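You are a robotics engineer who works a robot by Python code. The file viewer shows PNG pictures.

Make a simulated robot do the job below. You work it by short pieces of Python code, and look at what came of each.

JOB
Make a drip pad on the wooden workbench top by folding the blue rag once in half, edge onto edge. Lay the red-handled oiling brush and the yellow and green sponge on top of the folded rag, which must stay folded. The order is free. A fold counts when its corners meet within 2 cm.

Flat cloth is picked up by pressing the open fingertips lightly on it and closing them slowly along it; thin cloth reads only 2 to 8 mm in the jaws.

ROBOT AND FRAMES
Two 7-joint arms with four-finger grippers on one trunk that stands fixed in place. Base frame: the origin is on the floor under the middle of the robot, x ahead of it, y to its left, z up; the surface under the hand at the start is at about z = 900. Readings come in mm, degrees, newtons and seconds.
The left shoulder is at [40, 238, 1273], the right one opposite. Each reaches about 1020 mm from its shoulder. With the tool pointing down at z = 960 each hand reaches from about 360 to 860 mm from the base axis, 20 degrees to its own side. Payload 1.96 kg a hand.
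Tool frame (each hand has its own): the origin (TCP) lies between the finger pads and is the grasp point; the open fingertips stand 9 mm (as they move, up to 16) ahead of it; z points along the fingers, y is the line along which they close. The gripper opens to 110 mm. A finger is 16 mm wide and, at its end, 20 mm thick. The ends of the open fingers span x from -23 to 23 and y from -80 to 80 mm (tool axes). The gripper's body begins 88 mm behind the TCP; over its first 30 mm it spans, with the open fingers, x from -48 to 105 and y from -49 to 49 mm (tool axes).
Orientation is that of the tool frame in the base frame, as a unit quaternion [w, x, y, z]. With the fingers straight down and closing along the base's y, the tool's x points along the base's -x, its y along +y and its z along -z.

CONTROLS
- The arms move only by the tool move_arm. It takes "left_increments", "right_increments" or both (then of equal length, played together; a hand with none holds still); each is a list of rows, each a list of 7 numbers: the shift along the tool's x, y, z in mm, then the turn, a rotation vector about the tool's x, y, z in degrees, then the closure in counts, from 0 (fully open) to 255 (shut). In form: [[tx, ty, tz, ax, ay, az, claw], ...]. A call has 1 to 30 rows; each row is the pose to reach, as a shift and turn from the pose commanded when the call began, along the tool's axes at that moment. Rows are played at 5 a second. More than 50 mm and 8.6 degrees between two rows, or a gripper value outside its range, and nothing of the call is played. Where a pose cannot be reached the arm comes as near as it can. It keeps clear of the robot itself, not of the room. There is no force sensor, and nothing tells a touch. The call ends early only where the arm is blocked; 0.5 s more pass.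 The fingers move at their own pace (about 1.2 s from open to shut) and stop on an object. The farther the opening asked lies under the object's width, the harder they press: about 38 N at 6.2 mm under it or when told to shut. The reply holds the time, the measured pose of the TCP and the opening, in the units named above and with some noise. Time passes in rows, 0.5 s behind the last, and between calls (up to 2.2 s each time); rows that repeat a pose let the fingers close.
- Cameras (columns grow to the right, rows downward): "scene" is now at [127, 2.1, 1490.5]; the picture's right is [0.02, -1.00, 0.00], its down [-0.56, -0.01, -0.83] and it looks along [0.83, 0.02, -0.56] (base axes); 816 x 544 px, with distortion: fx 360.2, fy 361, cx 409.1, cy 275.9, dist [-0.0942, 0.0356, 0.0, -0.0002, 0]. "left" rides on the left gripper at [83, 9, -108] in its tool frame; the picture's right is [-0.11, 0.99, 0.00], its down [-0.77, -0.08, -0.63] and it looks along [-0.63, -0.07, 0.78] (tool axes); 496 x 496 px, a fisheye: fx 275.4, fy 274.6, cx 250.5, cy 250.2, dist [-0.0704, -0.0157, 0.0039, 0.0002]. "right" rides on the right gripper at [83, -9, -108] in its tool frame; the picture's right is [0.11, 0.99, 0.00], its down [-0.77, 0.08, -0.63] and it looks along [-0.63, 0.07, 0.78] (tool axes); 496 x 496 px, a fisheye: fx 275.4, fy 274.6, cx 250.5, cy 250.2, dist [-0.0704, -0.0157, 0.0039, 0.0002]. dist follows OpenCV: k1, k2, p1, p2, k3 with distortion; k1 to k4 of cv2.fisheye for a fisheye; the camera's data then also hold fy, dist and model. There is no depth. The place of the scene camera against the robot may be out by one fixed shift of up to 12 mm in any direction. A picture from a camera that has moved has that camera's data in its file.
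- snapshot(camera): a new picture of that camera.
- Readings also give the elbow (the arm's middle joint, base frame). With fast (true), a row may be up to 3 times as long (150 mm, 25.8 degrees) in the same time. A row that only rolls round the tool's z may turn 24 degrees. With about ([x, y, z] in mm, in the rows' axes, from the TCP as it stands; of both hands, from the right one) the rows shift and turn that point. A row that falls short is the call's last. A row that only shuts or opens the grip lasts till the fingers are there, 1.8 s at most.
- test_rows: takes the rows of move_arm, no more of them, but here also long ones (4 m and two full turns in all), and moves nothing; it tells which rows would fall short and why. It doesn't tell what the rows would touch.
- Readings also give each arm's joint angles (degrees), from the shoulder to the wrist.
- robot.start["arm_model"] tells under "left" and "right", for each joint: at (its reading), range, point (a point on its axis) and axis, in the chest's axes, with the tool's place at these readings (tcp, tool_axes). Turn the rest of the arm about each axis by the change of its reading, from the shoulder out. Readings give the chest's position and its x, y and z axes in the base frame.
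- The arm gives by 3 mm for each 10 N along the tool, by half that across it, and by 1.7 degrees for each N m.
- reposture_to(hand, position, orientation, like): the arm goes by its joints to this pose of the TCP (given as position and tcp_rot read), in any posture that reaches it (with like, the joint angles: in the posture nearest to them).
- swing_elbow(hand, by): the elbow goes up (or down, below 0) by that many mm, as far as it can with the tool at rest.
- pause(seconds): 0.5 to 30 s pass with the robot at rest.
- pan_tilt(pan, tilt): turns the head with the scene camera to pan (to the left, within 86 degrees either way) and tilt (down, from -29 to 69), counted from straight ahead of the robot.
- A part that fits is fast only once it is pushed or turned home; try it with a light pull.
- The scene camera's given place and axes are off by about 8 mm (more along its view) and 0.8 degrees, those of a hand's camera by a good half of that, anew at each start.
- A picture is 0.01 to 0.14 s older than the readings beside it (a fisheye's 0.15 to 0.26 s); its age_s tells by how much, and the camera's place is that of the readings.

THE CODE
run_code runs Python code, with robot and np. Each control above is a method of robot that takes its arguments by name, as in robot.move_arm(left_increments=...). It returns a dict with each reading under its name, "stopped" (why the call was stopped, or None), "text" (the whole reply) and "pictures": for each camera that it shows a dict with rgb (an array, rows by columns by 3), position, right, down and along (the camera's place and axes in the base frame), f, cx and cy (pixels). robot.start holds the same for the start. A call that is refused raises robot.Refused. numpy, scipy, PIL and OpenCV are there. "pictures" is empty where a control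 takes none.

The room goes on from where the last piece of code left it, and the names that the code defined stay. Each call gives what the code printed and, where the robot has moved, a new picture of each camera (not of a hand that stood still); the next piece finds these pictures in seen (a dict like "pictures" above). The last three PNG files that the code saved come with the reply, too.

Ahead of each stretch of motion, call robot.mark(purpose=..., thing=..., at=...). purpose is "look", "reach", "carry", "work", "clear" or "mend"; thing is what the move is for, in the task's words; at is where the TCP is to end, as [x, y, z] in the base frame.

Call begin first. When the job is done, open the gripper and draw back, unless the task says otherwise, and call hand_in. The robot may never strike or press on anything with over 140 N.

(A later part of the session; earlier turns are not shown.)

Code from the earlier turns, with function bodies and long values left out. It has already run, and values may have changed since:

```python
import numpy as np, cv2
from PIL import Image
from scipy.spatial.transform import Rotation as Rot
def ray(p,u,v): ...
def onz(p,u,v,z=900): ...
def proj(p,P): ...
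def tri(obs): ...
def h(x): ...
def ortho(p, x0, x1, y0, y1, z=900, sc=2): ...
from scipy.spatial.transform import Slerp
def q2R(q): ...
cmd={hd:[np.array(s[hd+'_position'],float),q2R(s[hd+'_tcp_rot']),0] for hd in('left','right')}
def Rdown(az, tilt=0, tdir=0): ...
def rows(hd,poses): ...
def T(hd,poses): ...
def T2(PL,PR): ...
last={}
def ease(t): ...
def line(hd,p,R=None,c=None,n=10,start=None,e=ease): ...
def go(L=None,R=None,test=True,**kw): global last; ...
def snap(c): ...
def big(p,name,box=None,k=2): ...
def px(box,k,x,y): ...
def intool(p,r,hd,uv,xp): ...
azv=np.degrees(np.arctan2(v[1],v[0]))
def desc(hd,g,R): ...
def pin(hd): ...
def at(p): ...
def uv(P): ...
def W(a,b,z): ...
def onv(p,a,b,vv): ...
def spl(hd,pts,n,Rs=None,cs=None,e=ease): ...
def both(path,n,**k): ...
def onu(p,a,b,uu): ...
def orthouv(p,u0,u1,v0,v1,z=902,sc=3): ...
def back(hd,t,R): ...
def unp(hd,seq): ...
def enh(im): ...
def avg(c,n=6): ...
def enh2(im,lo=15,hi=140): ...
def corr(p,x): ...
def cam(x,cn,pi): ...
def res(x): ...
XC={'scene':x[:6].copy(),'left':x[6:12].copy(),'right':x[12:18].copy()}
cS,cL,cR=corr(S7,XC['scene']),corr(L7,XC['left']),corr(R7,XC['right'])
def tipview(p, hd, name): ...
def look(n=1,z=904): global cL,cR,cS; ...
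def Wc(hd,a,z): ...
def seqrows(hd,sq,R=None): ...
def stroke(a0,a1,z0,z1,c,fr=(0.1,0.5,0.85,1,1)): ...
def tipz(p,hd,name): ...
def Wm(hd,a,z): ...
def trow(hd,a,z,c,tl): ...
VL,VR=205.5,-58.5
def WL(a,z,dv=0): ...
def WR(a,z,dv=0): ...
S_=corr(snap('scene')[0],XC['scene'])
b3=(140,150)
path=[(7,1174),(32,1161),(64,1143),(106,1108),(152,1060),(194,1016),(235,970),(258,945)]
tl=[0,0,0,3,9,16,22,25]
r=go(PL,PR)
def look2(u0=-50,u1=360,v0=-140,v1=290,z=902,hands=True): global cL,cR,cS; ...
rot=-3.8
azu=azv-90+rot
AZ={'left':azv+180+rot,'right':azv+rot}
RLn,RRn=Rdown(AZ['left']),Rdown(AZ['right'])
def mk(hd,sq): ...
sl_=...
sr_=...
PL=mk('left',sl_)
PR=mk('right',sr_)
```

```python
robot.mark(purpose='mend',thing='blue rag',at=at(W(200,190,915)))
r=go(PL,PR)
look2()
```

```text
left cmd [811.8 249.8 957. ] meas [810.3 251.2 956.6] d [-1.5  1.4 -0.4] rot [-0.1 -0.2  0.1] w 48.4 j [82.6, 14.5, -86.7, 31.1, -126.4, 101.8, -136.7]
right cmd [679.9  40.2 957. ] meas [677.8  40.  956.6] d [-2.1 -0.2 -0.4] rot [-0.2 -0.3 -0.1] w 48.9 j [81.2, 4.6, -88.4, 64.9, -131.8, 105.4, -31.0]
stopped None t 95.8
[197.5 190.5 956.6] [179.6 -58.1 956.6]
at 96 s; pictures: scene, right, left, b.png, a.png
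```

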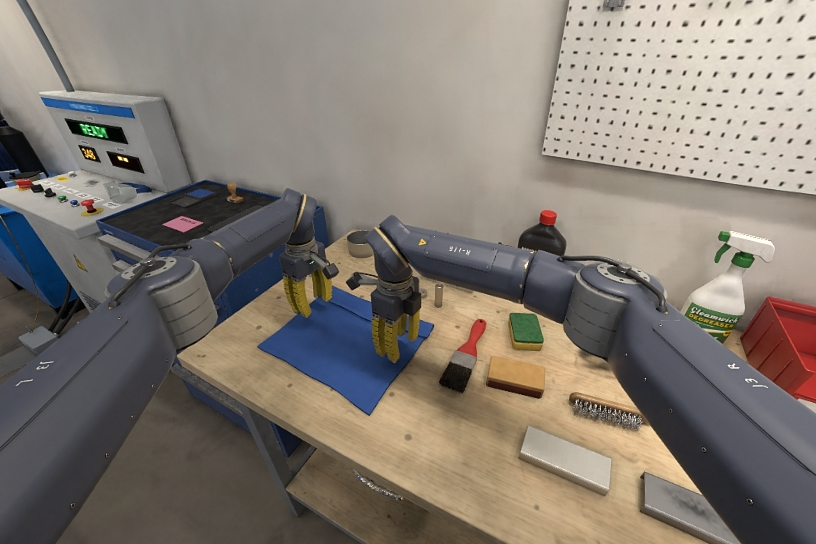

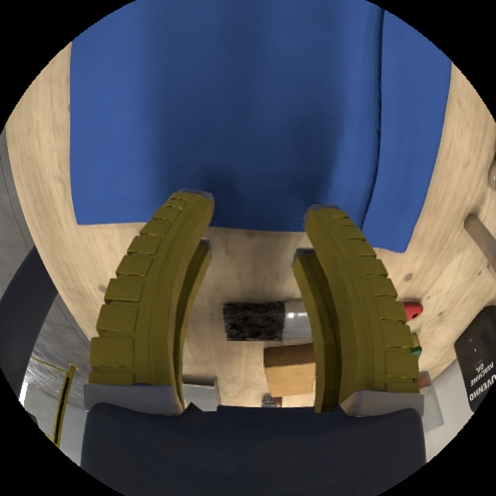

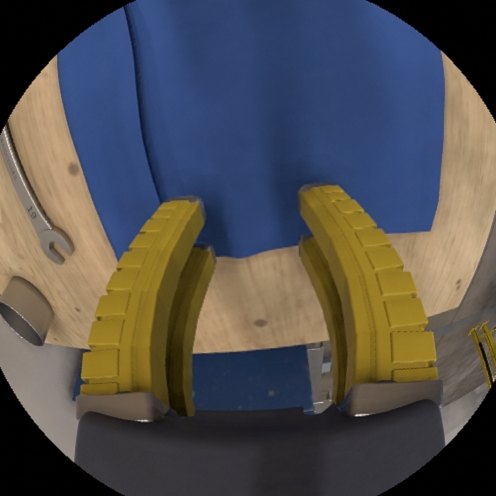

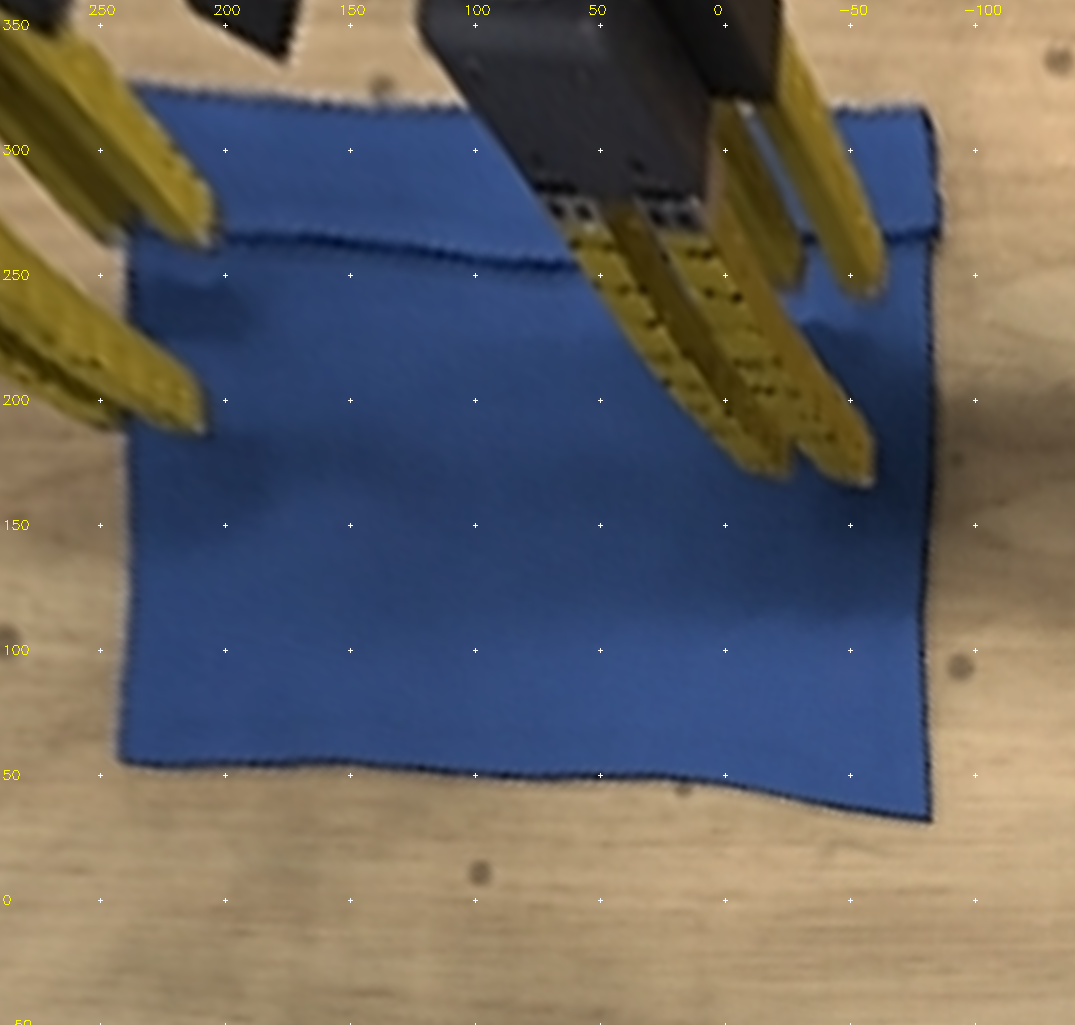

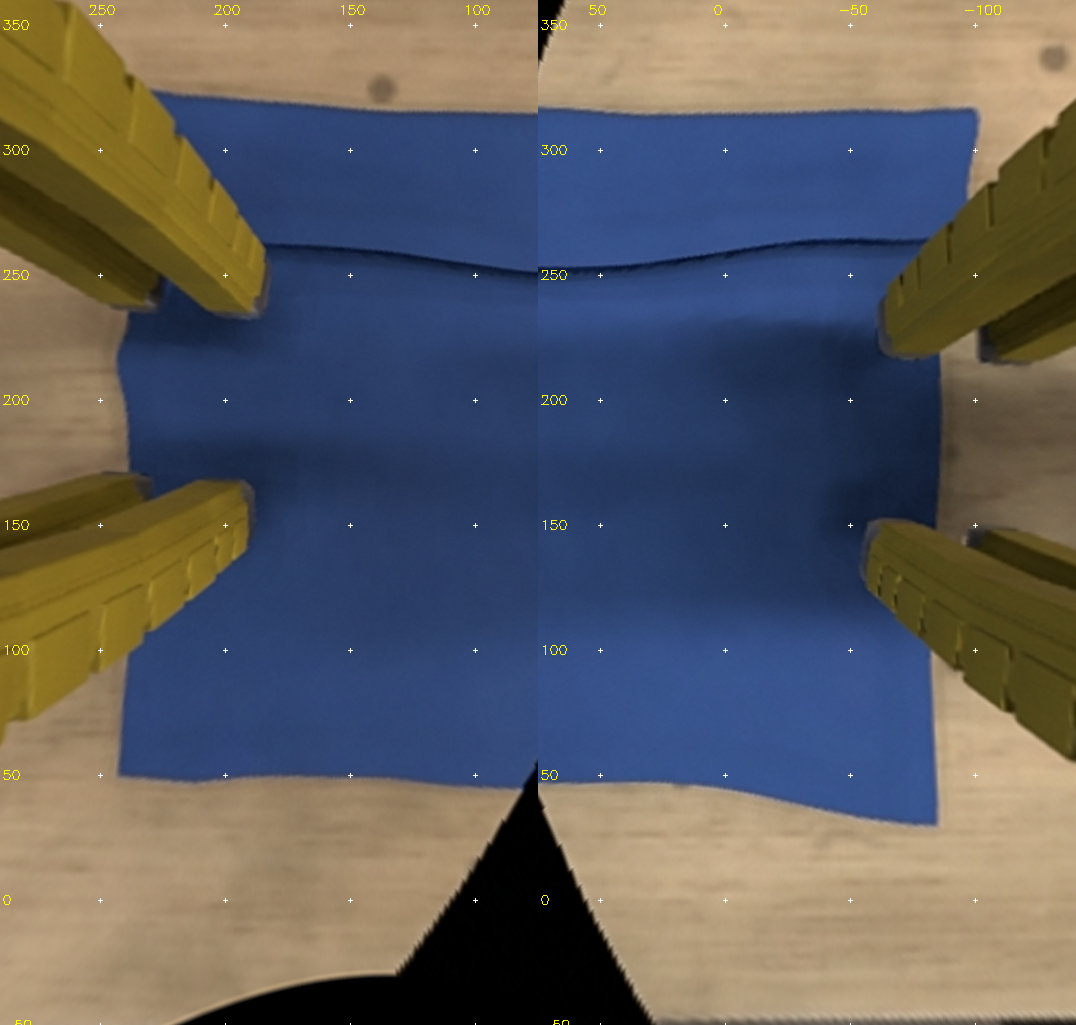

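```python
print(uv(onz(cS,*proj(cS,W(55,241.5,902))[0],902)))
def dsc(hd,a,b,R):
    p0=cmd[hd][0]; g=W(a,b,900); out=[]
    for fxy,z in((0.3,950),(0.7,941),(0.95,932),(1,925),(1,920),(1,916.5),(1,914.5)):
        p=p0+(g-p0)*fxy; p[2]=z; out.append((p,R,145))
    return out
RLp=Rdown(AZ['left'],0.5,azu)
PL=dsc('left',208+1.8,187,RLp); PR=dsc('right',192.7+1.4,-56.5,RRn)
robot.mark(purpose='reach',thing='blue rag',at=at(PL[-1][0]))
r=go(PL,PR)
if r: look2()
```

```text
[ 55.  241.4 902. ]
left cmd [819.5 242.3 914.5] meas [818.4 243.  918.8] d [-1.1  0.7  4.3] rot [0.  0.2 0.2] w 48.4 j [80.3, 6.8, -86.0, 14.8, -124.7, 97.3, -143.4]
right cmd [691.4  34.6 914.5] meas [690.5  33.9 918.5] d [-0.9 -0.7  4. ] rot [-0.1 -0.2 -0.1] w 47.9 j [78.5, 3.6, -89.0, 59.8, -131.8, 101.7, -33.0]
stopped None t 97.6
[208.5 187.1 918.8] [193.7 -57.6 918.5]
at 98 s; pictures: scene, right, left, b.png, a.png
```

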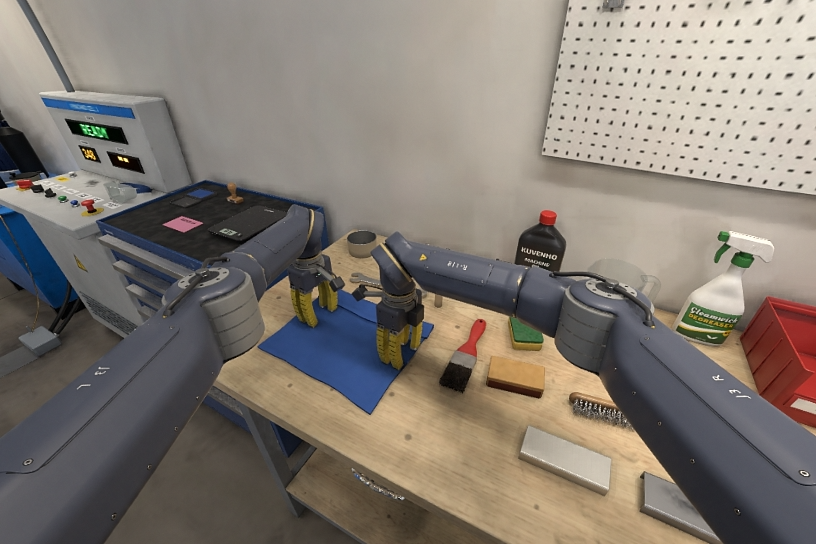

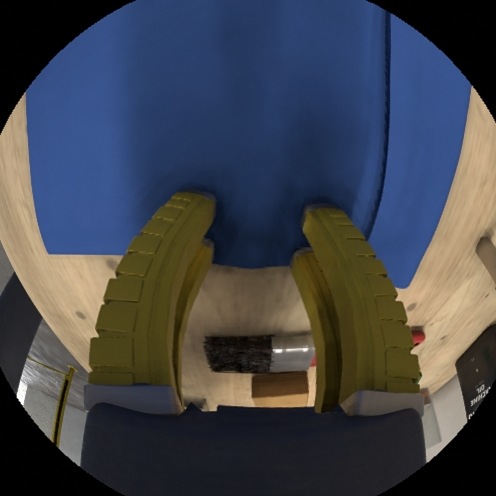

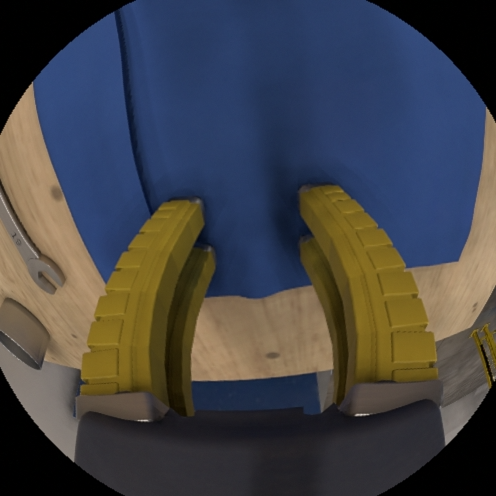

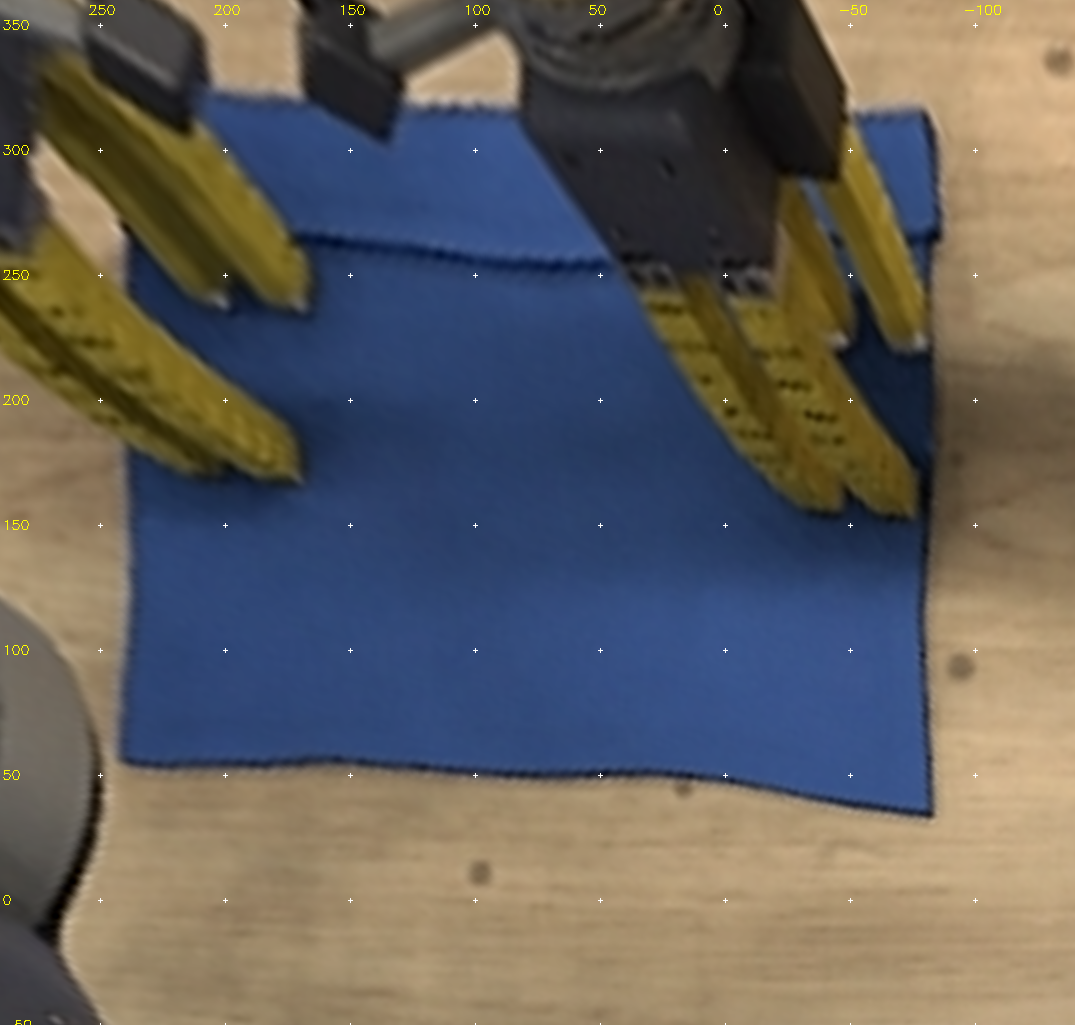

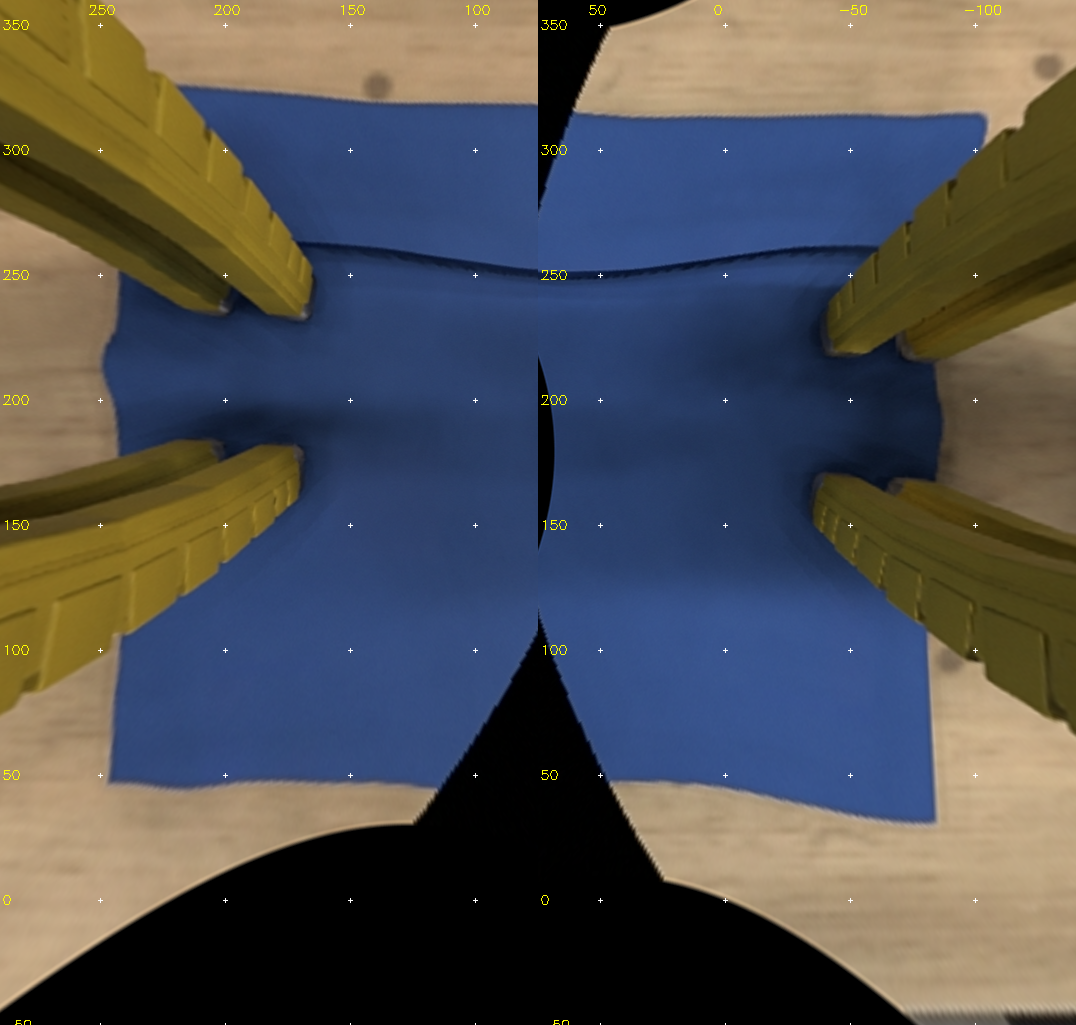

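```python
robot.mark(purpose='reach',thing='blue rag',at=at(cmd['left'][0]))
cs=[162,180,198,218,235,255]
def pin(hd):
    p,R,_=cmd[hd]; return [(p,R,c) for c in cs]
r=go(pin('left'),pin('right'))
look2()
```

```text
left cmd [819.5 242.3 914.5] meas [818.7 242.5 914.8] d [-0.8  0.2  0.3] rot [ 0.1 -0.  -0.1] w 1.6 j [80.0, 7.1, -86.0, 15.4, -124.6, 96.7, -142.7]
right cmd [691.4  34.6 914.5] meas [690.9  33.9 916. ] d [-0.5 -0.7  1.5] rot [ 0.2 -0.  -0.2] w 6.6 j [78.2, 3.6, -89.0, 59.6, -131.6, 101.4, -33.0]
stopped None t 106.2
[209.  186.8 914.8] [194.  -57.4 916. ]
at 106 s; pictures: scene, right, left, b.png, a.png
```

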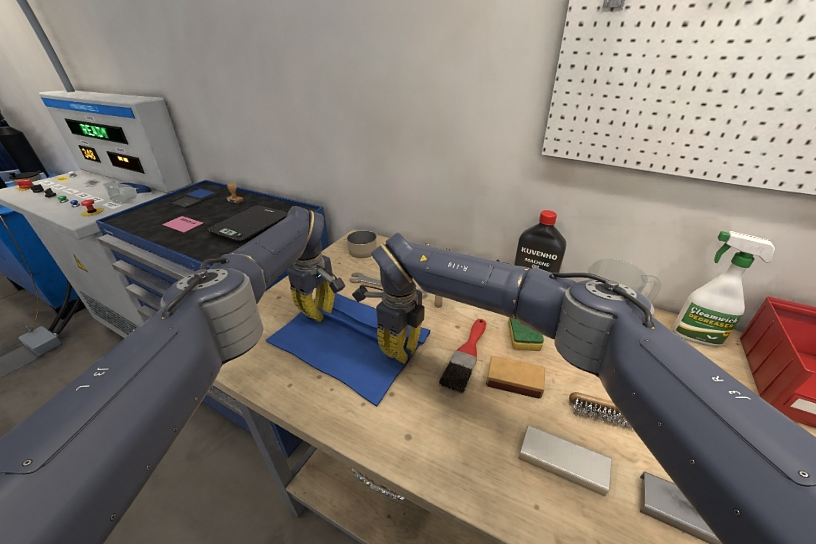

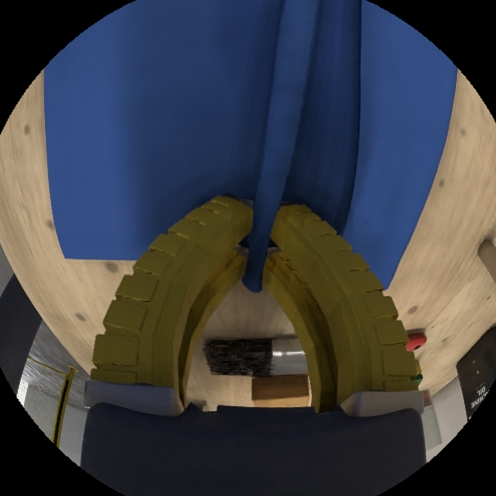

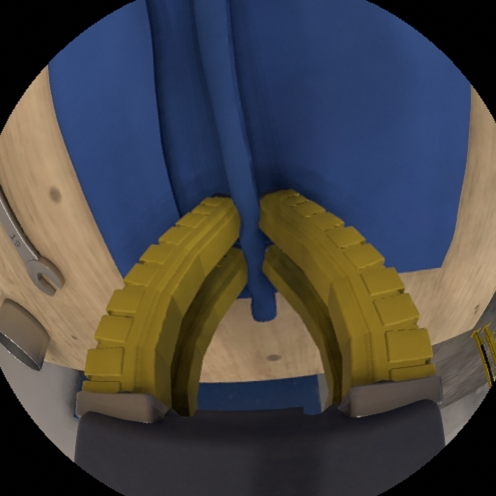

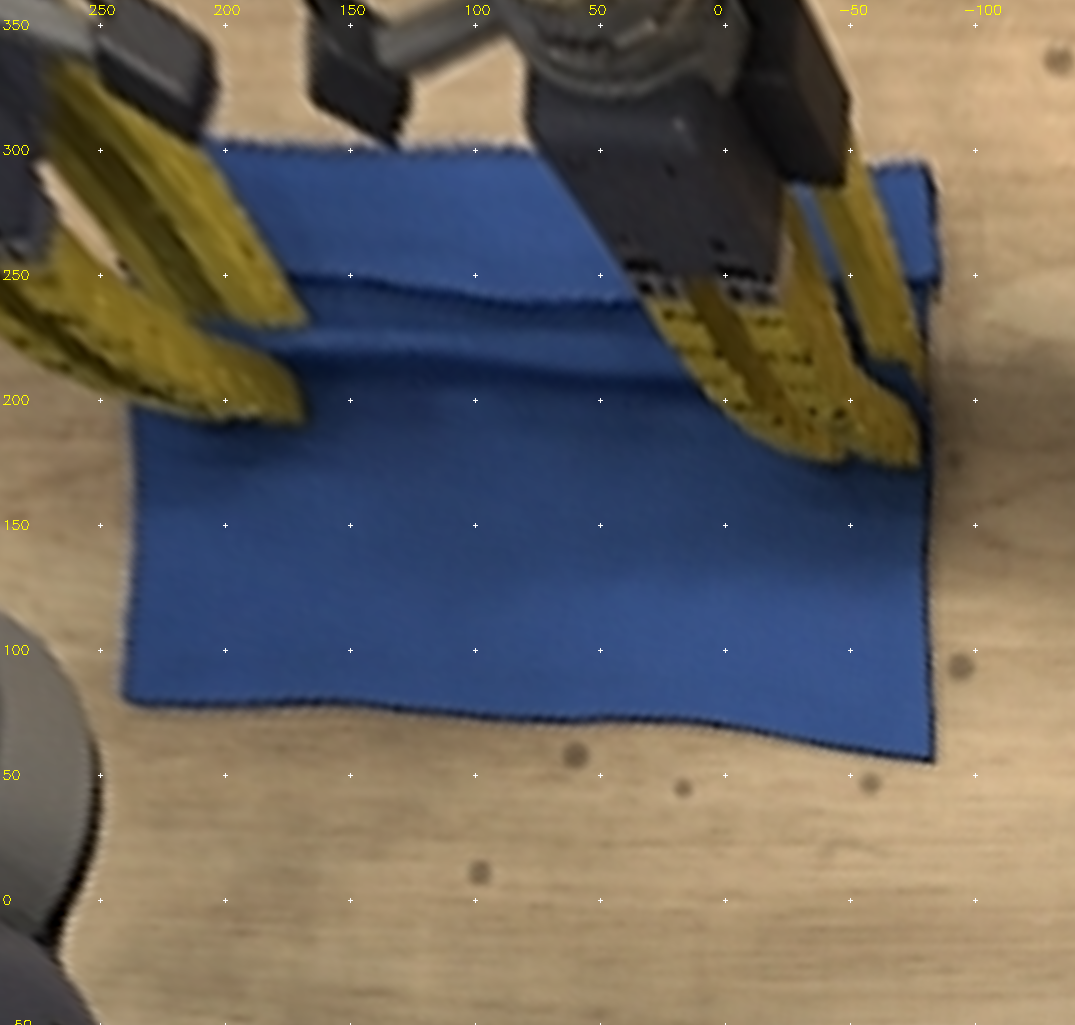

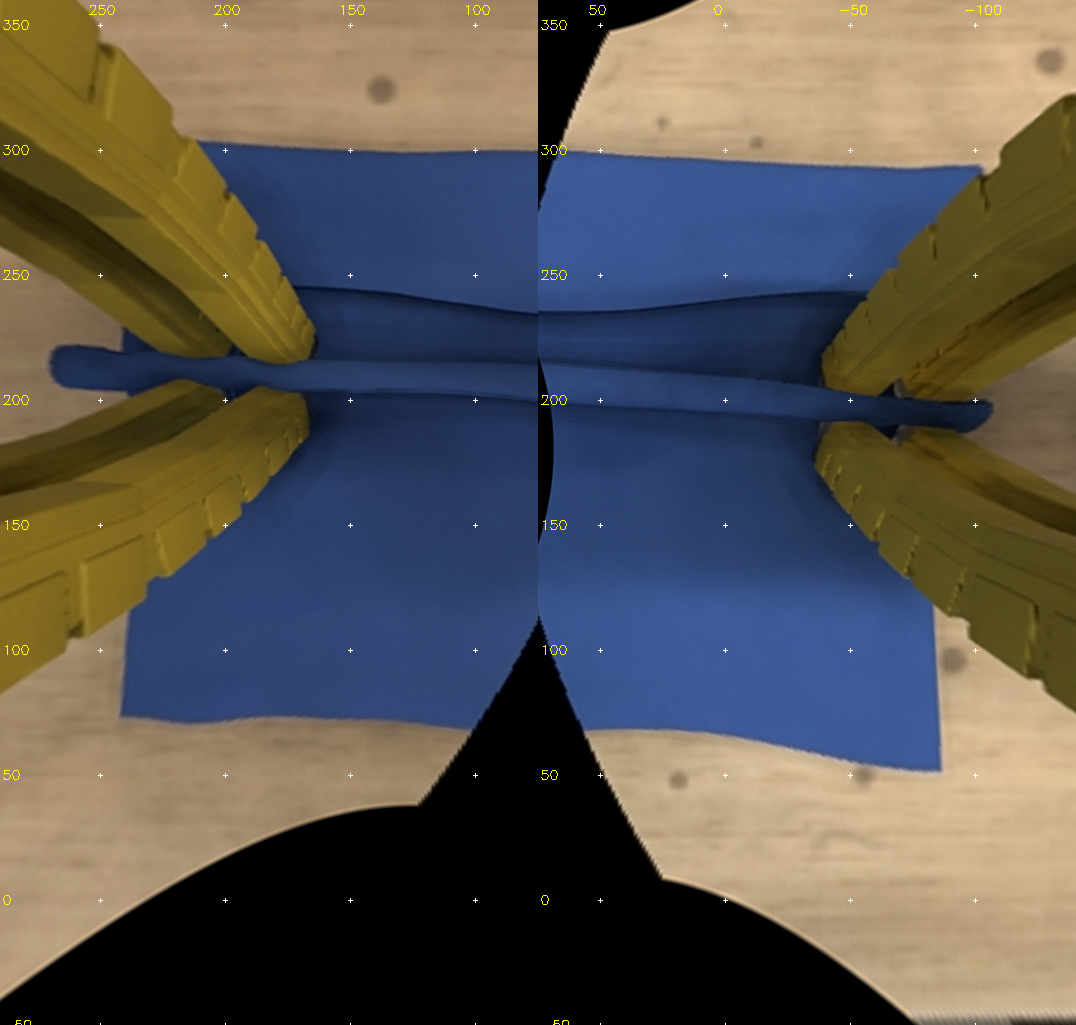

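```python
azu=azv-90; AZ={'left':azv+180,'right':azv}
RLn,RRn=Rdown(AZ['left']),Rdown(AZ['right'])
l0=uv(cmd['left'][0]); r0=uv(cmd['right'][0]); dist=np.linalg.norm((l0-r0)[:2]); print(l0,r0,dist)
VL=153; VR=VL-dist-0.5
def mid(hd,q0,a,b,f,z): return W(q0[0]+(a-q0[0])*f,q0[1]+(b-q0[1])*f,z)
pz=[(0,980),(0.01,1040),(0.12,1074),(0.5,1082),(0.85,1080),(1,1074)]
def rs(hd,Rn):
    sl=Slerp([0,1],Rot.concatenate([cmd[hd][1],Rn])); return [sl(f) for f,z in pz]
PL=spl('left',[mid('left',l0,9,VL,f,z) for f,z in pz],24,Rs=rs('left',RLn))
PR=spl('right',[mid('right',r0,8.5,VR,f,z) for f,z in pz],24,Rs=rs('right',RRn))
robot.mark(purpose='work',thing='blue rag',at=at(PL[-1][0]))
r=go(PL,PR)
if r:
    S_=corr(snap('scene')[0],XC['scene']); Image.fromarray(enh2(np.array(Image.fromarray(S_['rgb']).crop((200,270,420,450)).resize((1320,1080),Image.BICUBIC)),hi=170)).save('c.png')
    print(uv(last['left_position']),uv(last['right_position']))
```

```text
[209.8 187.  914.5] [194.1 -56.5 914.5] 244.00561468949846
left cmd [ 626.2  306.5 1074. ] meas [ 625.   307.1 1072.6] d [-1.2  0.6 -1.4] rot [ 0.2  0.3 -0.2] w 1.1 j [88.8, 46.2, -83.9, 93.6, -130.1, 117.6, -110.4]
right cmd [ 511.1   90.8 1074. ] meas [ 510.6   91.8 1073.5] d [-0.5  1.  -0.5] rot [ 0.2  0.1 -0.4] w 6.6 j [88.0, 6.1, -83.2, 97.3, -131.4, 119.0, -10.9]
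stopped None t 111.5
[   7.6  153.  1072.6] [   7.6  -90.8 1073.5]
at 112 s; pictures: scene, right, left, c.png
```

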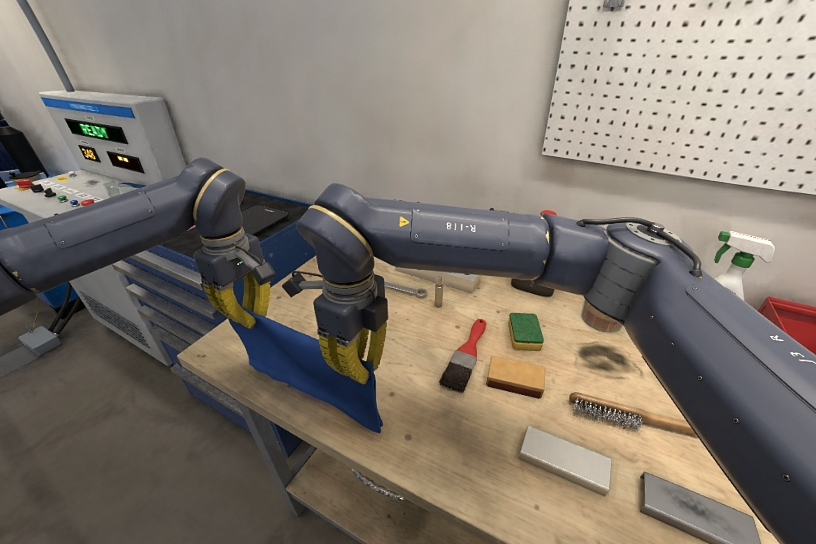

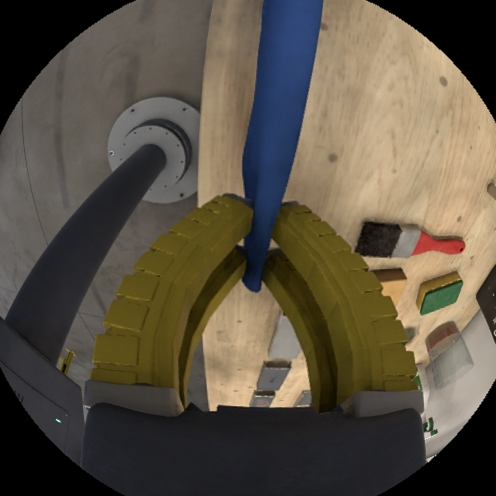

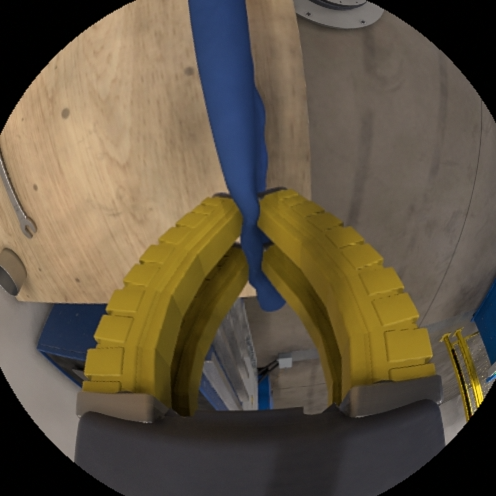

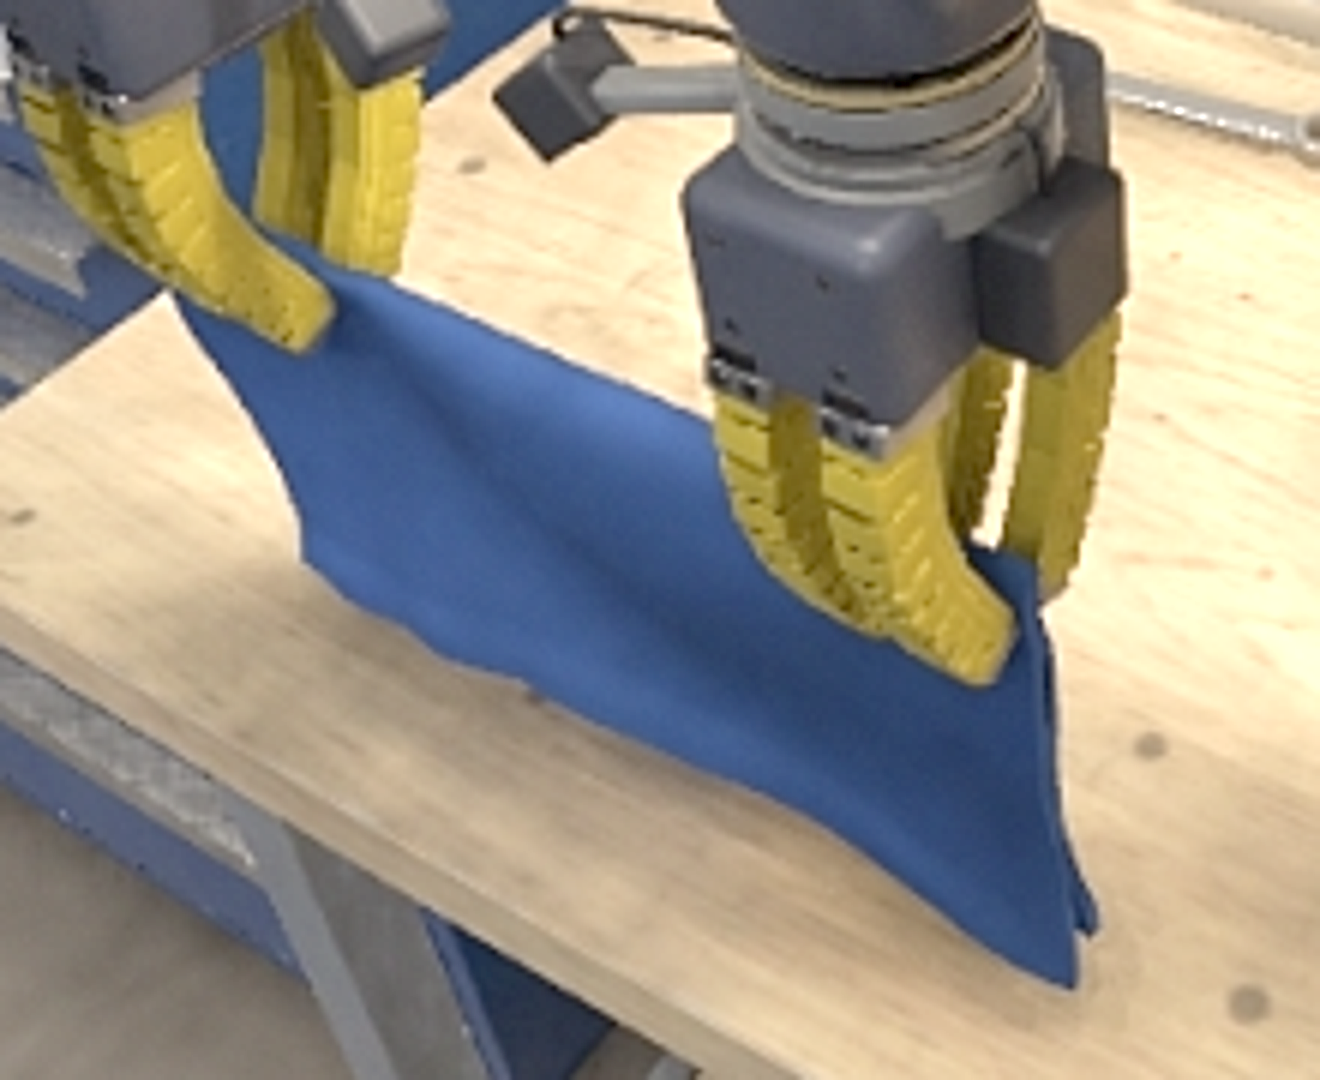

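```python
b9=(200,270)
for nm,x_,y_ in(('near R',1075,990),('far R',1095,935)):
    print(nm,[onv(S_,*px(b9,6,x_,y_),vv) for vv in(-112,-117,-122)])
print('L',[onu(S_,*px(b9,6,303,560),uu) for uu in(0,8,16)])
S_=corr(snap('scene')[0],XC['scene']); Image.fromarray(enh2(np.array(Image.fromarray(S_['rgb']).crop((200,270,420,450)).resize((1320,1080),Image.BICUBIC)),hi=170)).save('c.png')
Image.fromarray(enh2(np.array(Image.fromarray(S_['rgb']).crop((350,360,400,440)).resize((700,1120),Image.BICUBIC)),hi=130)).save('b.png')
```

```text
near R [array([  16.6, -112. ,  881.7]), array([  10. , -117. ,  895.1]), array([   3.5, -122. ,  908.5])]
far R [array([  29.4, -112. ,  893.9]), array([  22.5, -117. ,  907. ]), array([  15.7, -122. ,  920.1])]
L [array([ -0. , 192.6, 926.8]), array([  8. , 207.8, 910.8]), array([ 16. , 222.9, 894.7])]
at 113 s; pictures: c.png, b.png
```

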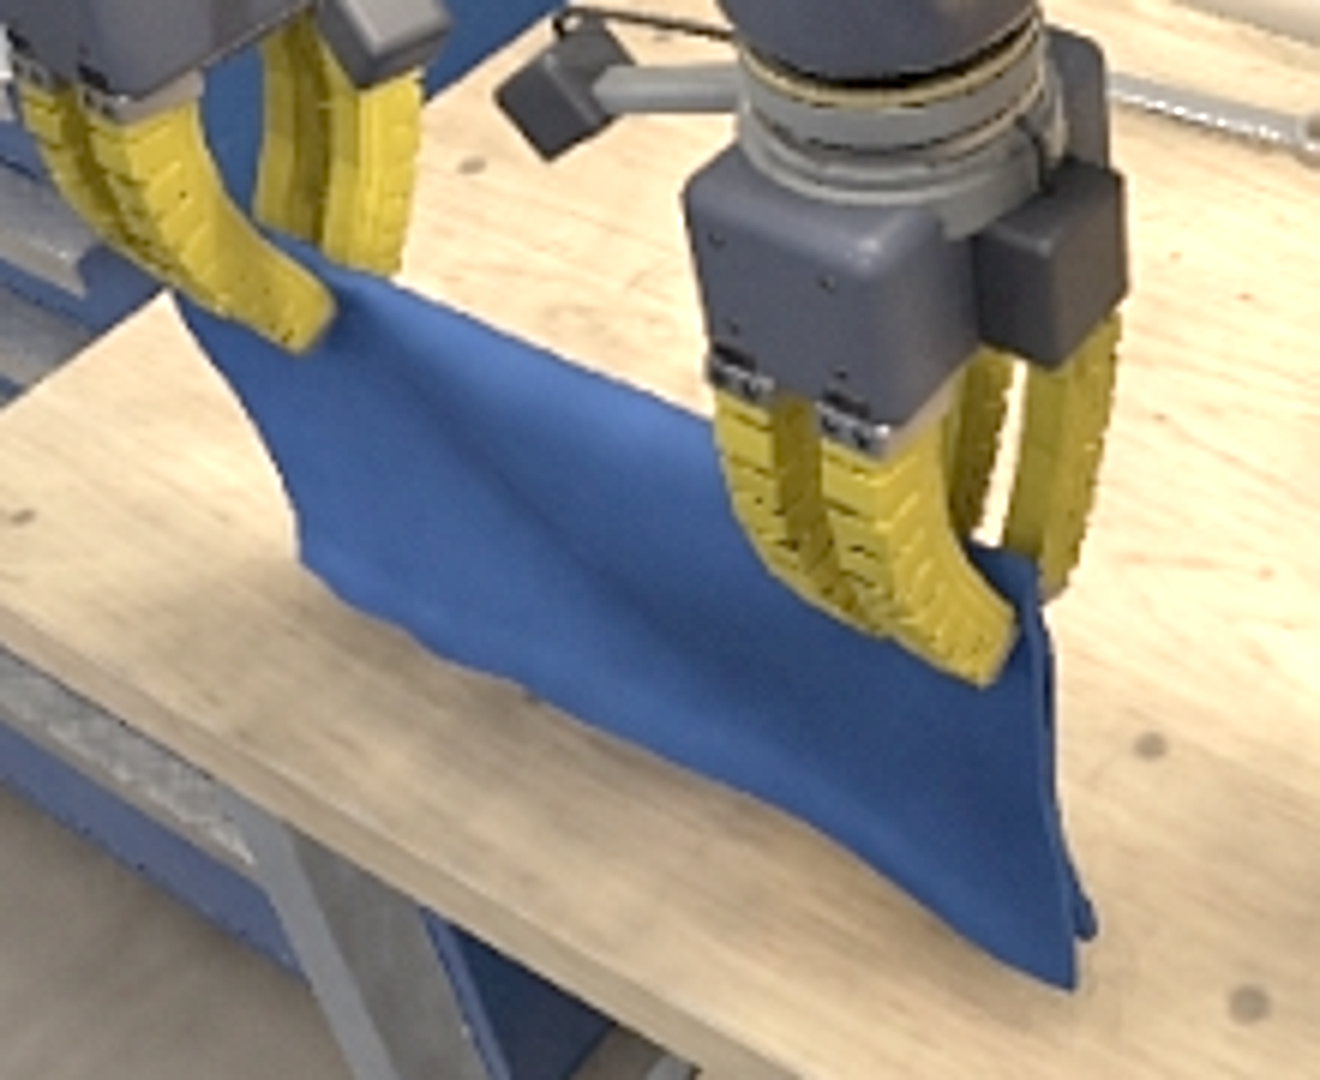

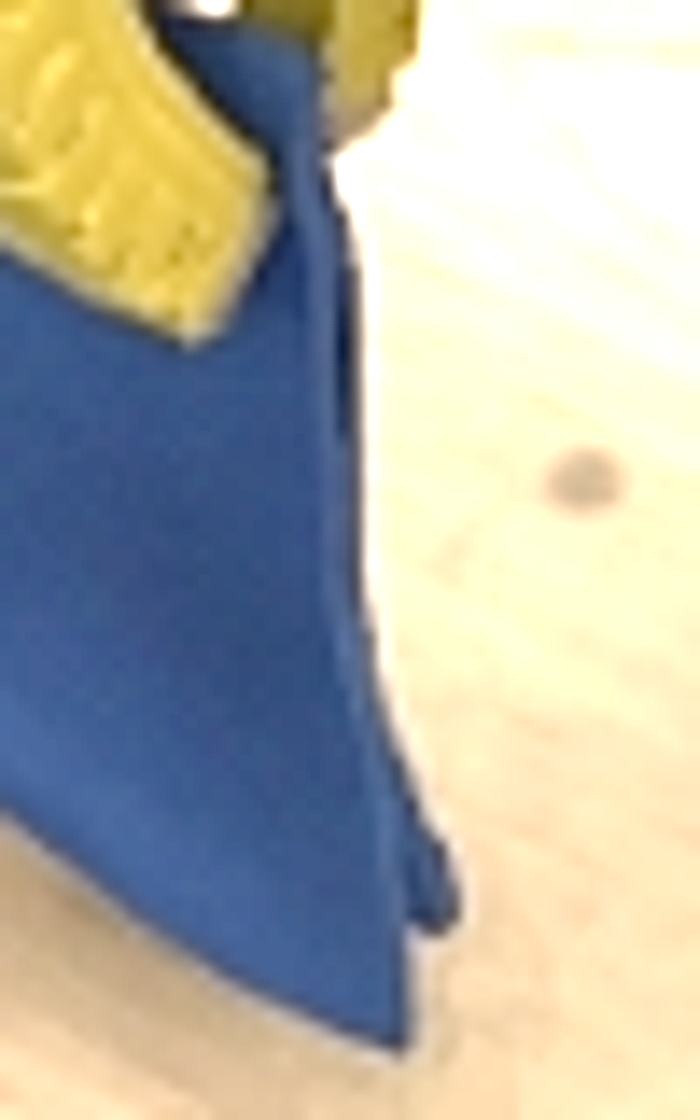

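```python
cL=corr(snap('left')[0],XC['left']); cR=corr(snap('right')[0],XC['right'])
Image.fromarray(enh(np.hstack([orthouv(cL,-50,70,30,240,z=922,sc=3.4),orthouv(cR,-50,70,-180,30,z=922,sc=3.4)]))).save('a.png')
Image.fromarray(enh2(np.hstack([np.array(Image.fromarray(cL['rgb']).crop((170,0,310,330)).resize((490,1155),Image.BICUBIC)),np.array(Image.fromarray(cR['rgb']).crop((210,0,350,330)).resize((490,1155),Image.BICUBIC))]),hi=170)).save('b.png')
```

```text
at 113 s; pictures: a.png, b.png
```

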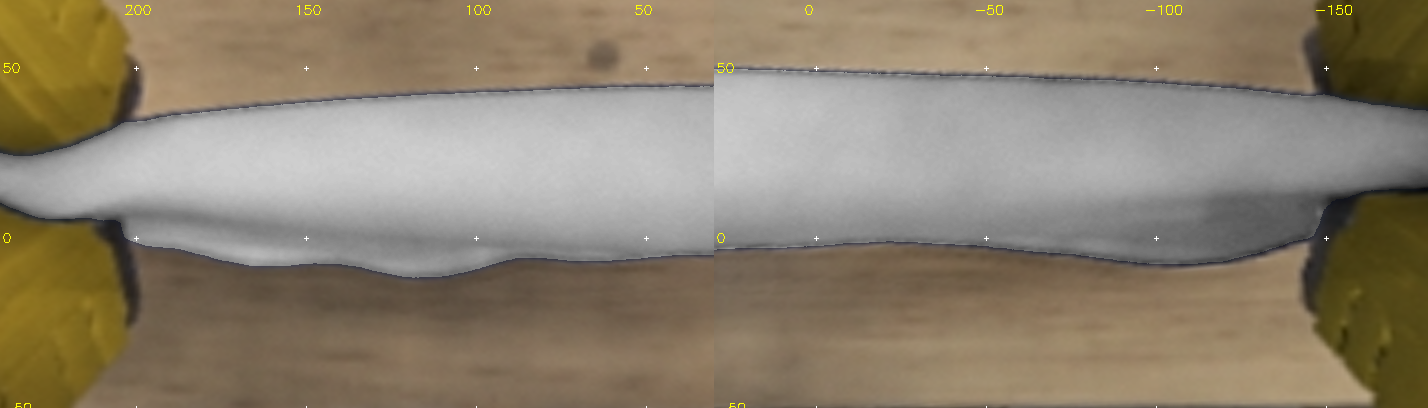

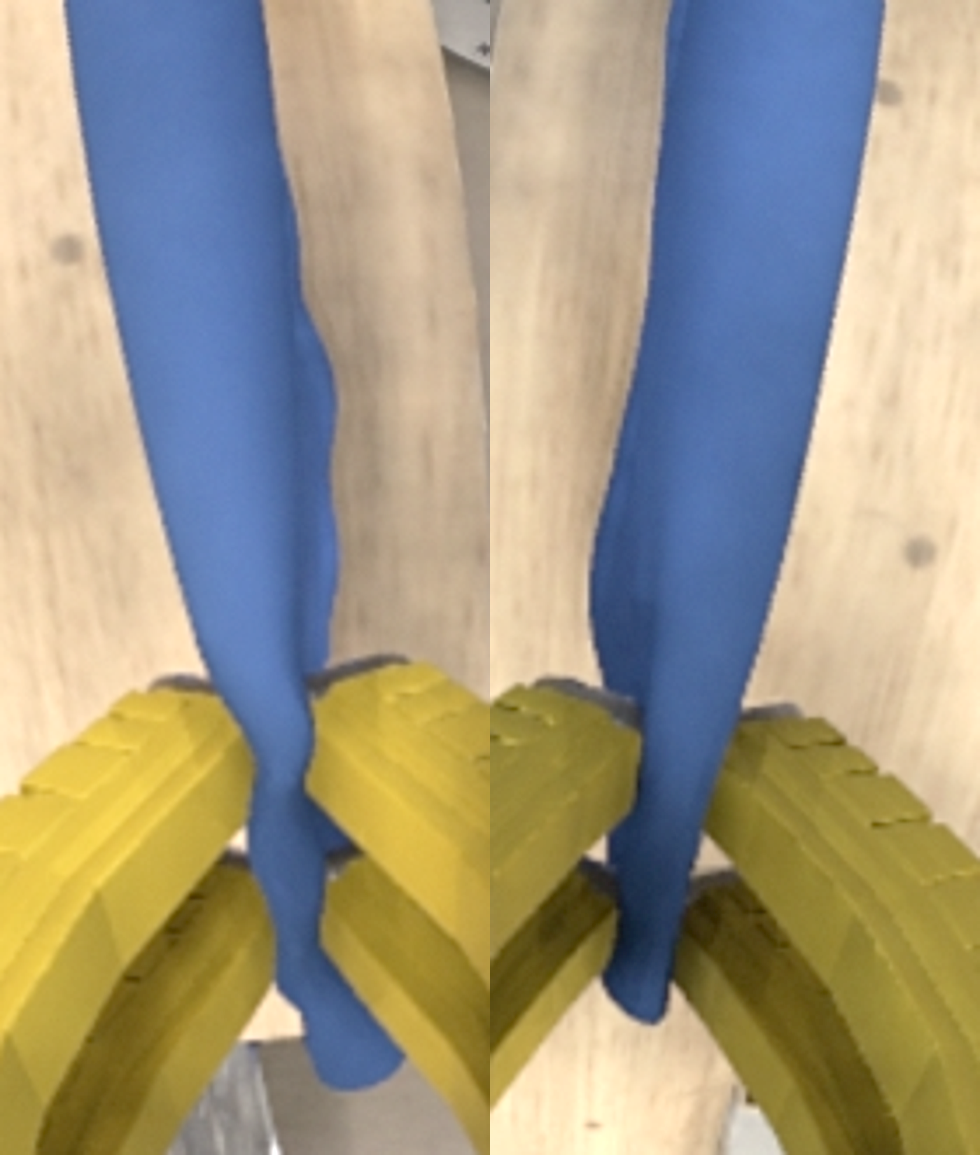

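```python
path=[(14,1060),(35,1046),(62,1036),(92,1030),(127,994),(158,956),(174,937),(181,930)]
PL=spl('left',[W(a+1,VL,z) for a,z in path],22); PR=spl('right',[W(a+0.5,VR,z) for a,z in path],22)
robot.mark(purpose='work',thing='blue rag',at=at(PL[-1][0]))
r=go(PL,PR)
def look3(u0=-20,u1=260,v0=-170,v1=250,z=903,hands=True,sc=3):
    global cL,cR,cS
    cS=corr(snap('scene')[0],XC['scene']); Image.fromarray(enh2(np.array(Image.fromarray(cS['rgb']).crop((245,305,445,435)).resize((1400,910),Image.BICUBIC)),hi=190)).save('b.png')
    if hands:
        cL=corr(snap('left')[0],XC['left']); cR=corr(snap('right')[0],XC['right'])
        Image.fromarray(enh(np.hstack([orthouv(cL,u0,u1,30,v1,z=z,sc=sc),orthouv(cR,u0,u1,v0,30,z=z,sc=sc)]))).save('a.png')
    print(uv(last['left_position']),uv(last['right_position']))
if r: look3()
```

```text
left cmd [779.  225.3 930. ] meas [777.9 225.2 929.9] d [-1.1 -0.1 -0.1] rot [ 0.2 -0.  -0.3] w 1.1 j [79.1, 19.6, -84.4, 47.6, -130.7, 102.0, -122.0]
right cmd [663.8   9.6 930. ] meas [663.1  10.7 930.1] d [-0.7  1.1  0.1] rot [ 0.3 -0.2  0.1] w 6.6 j [78.6, 9.5, -88.4, 71.4, -133.1, 103.7, -32.5]
stopped None t 117.9
[181.1 152.4 929.9] [180.3 -90.9 930.1]
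at 118 s; pictures: scene, right, left, b.png, a.png
```

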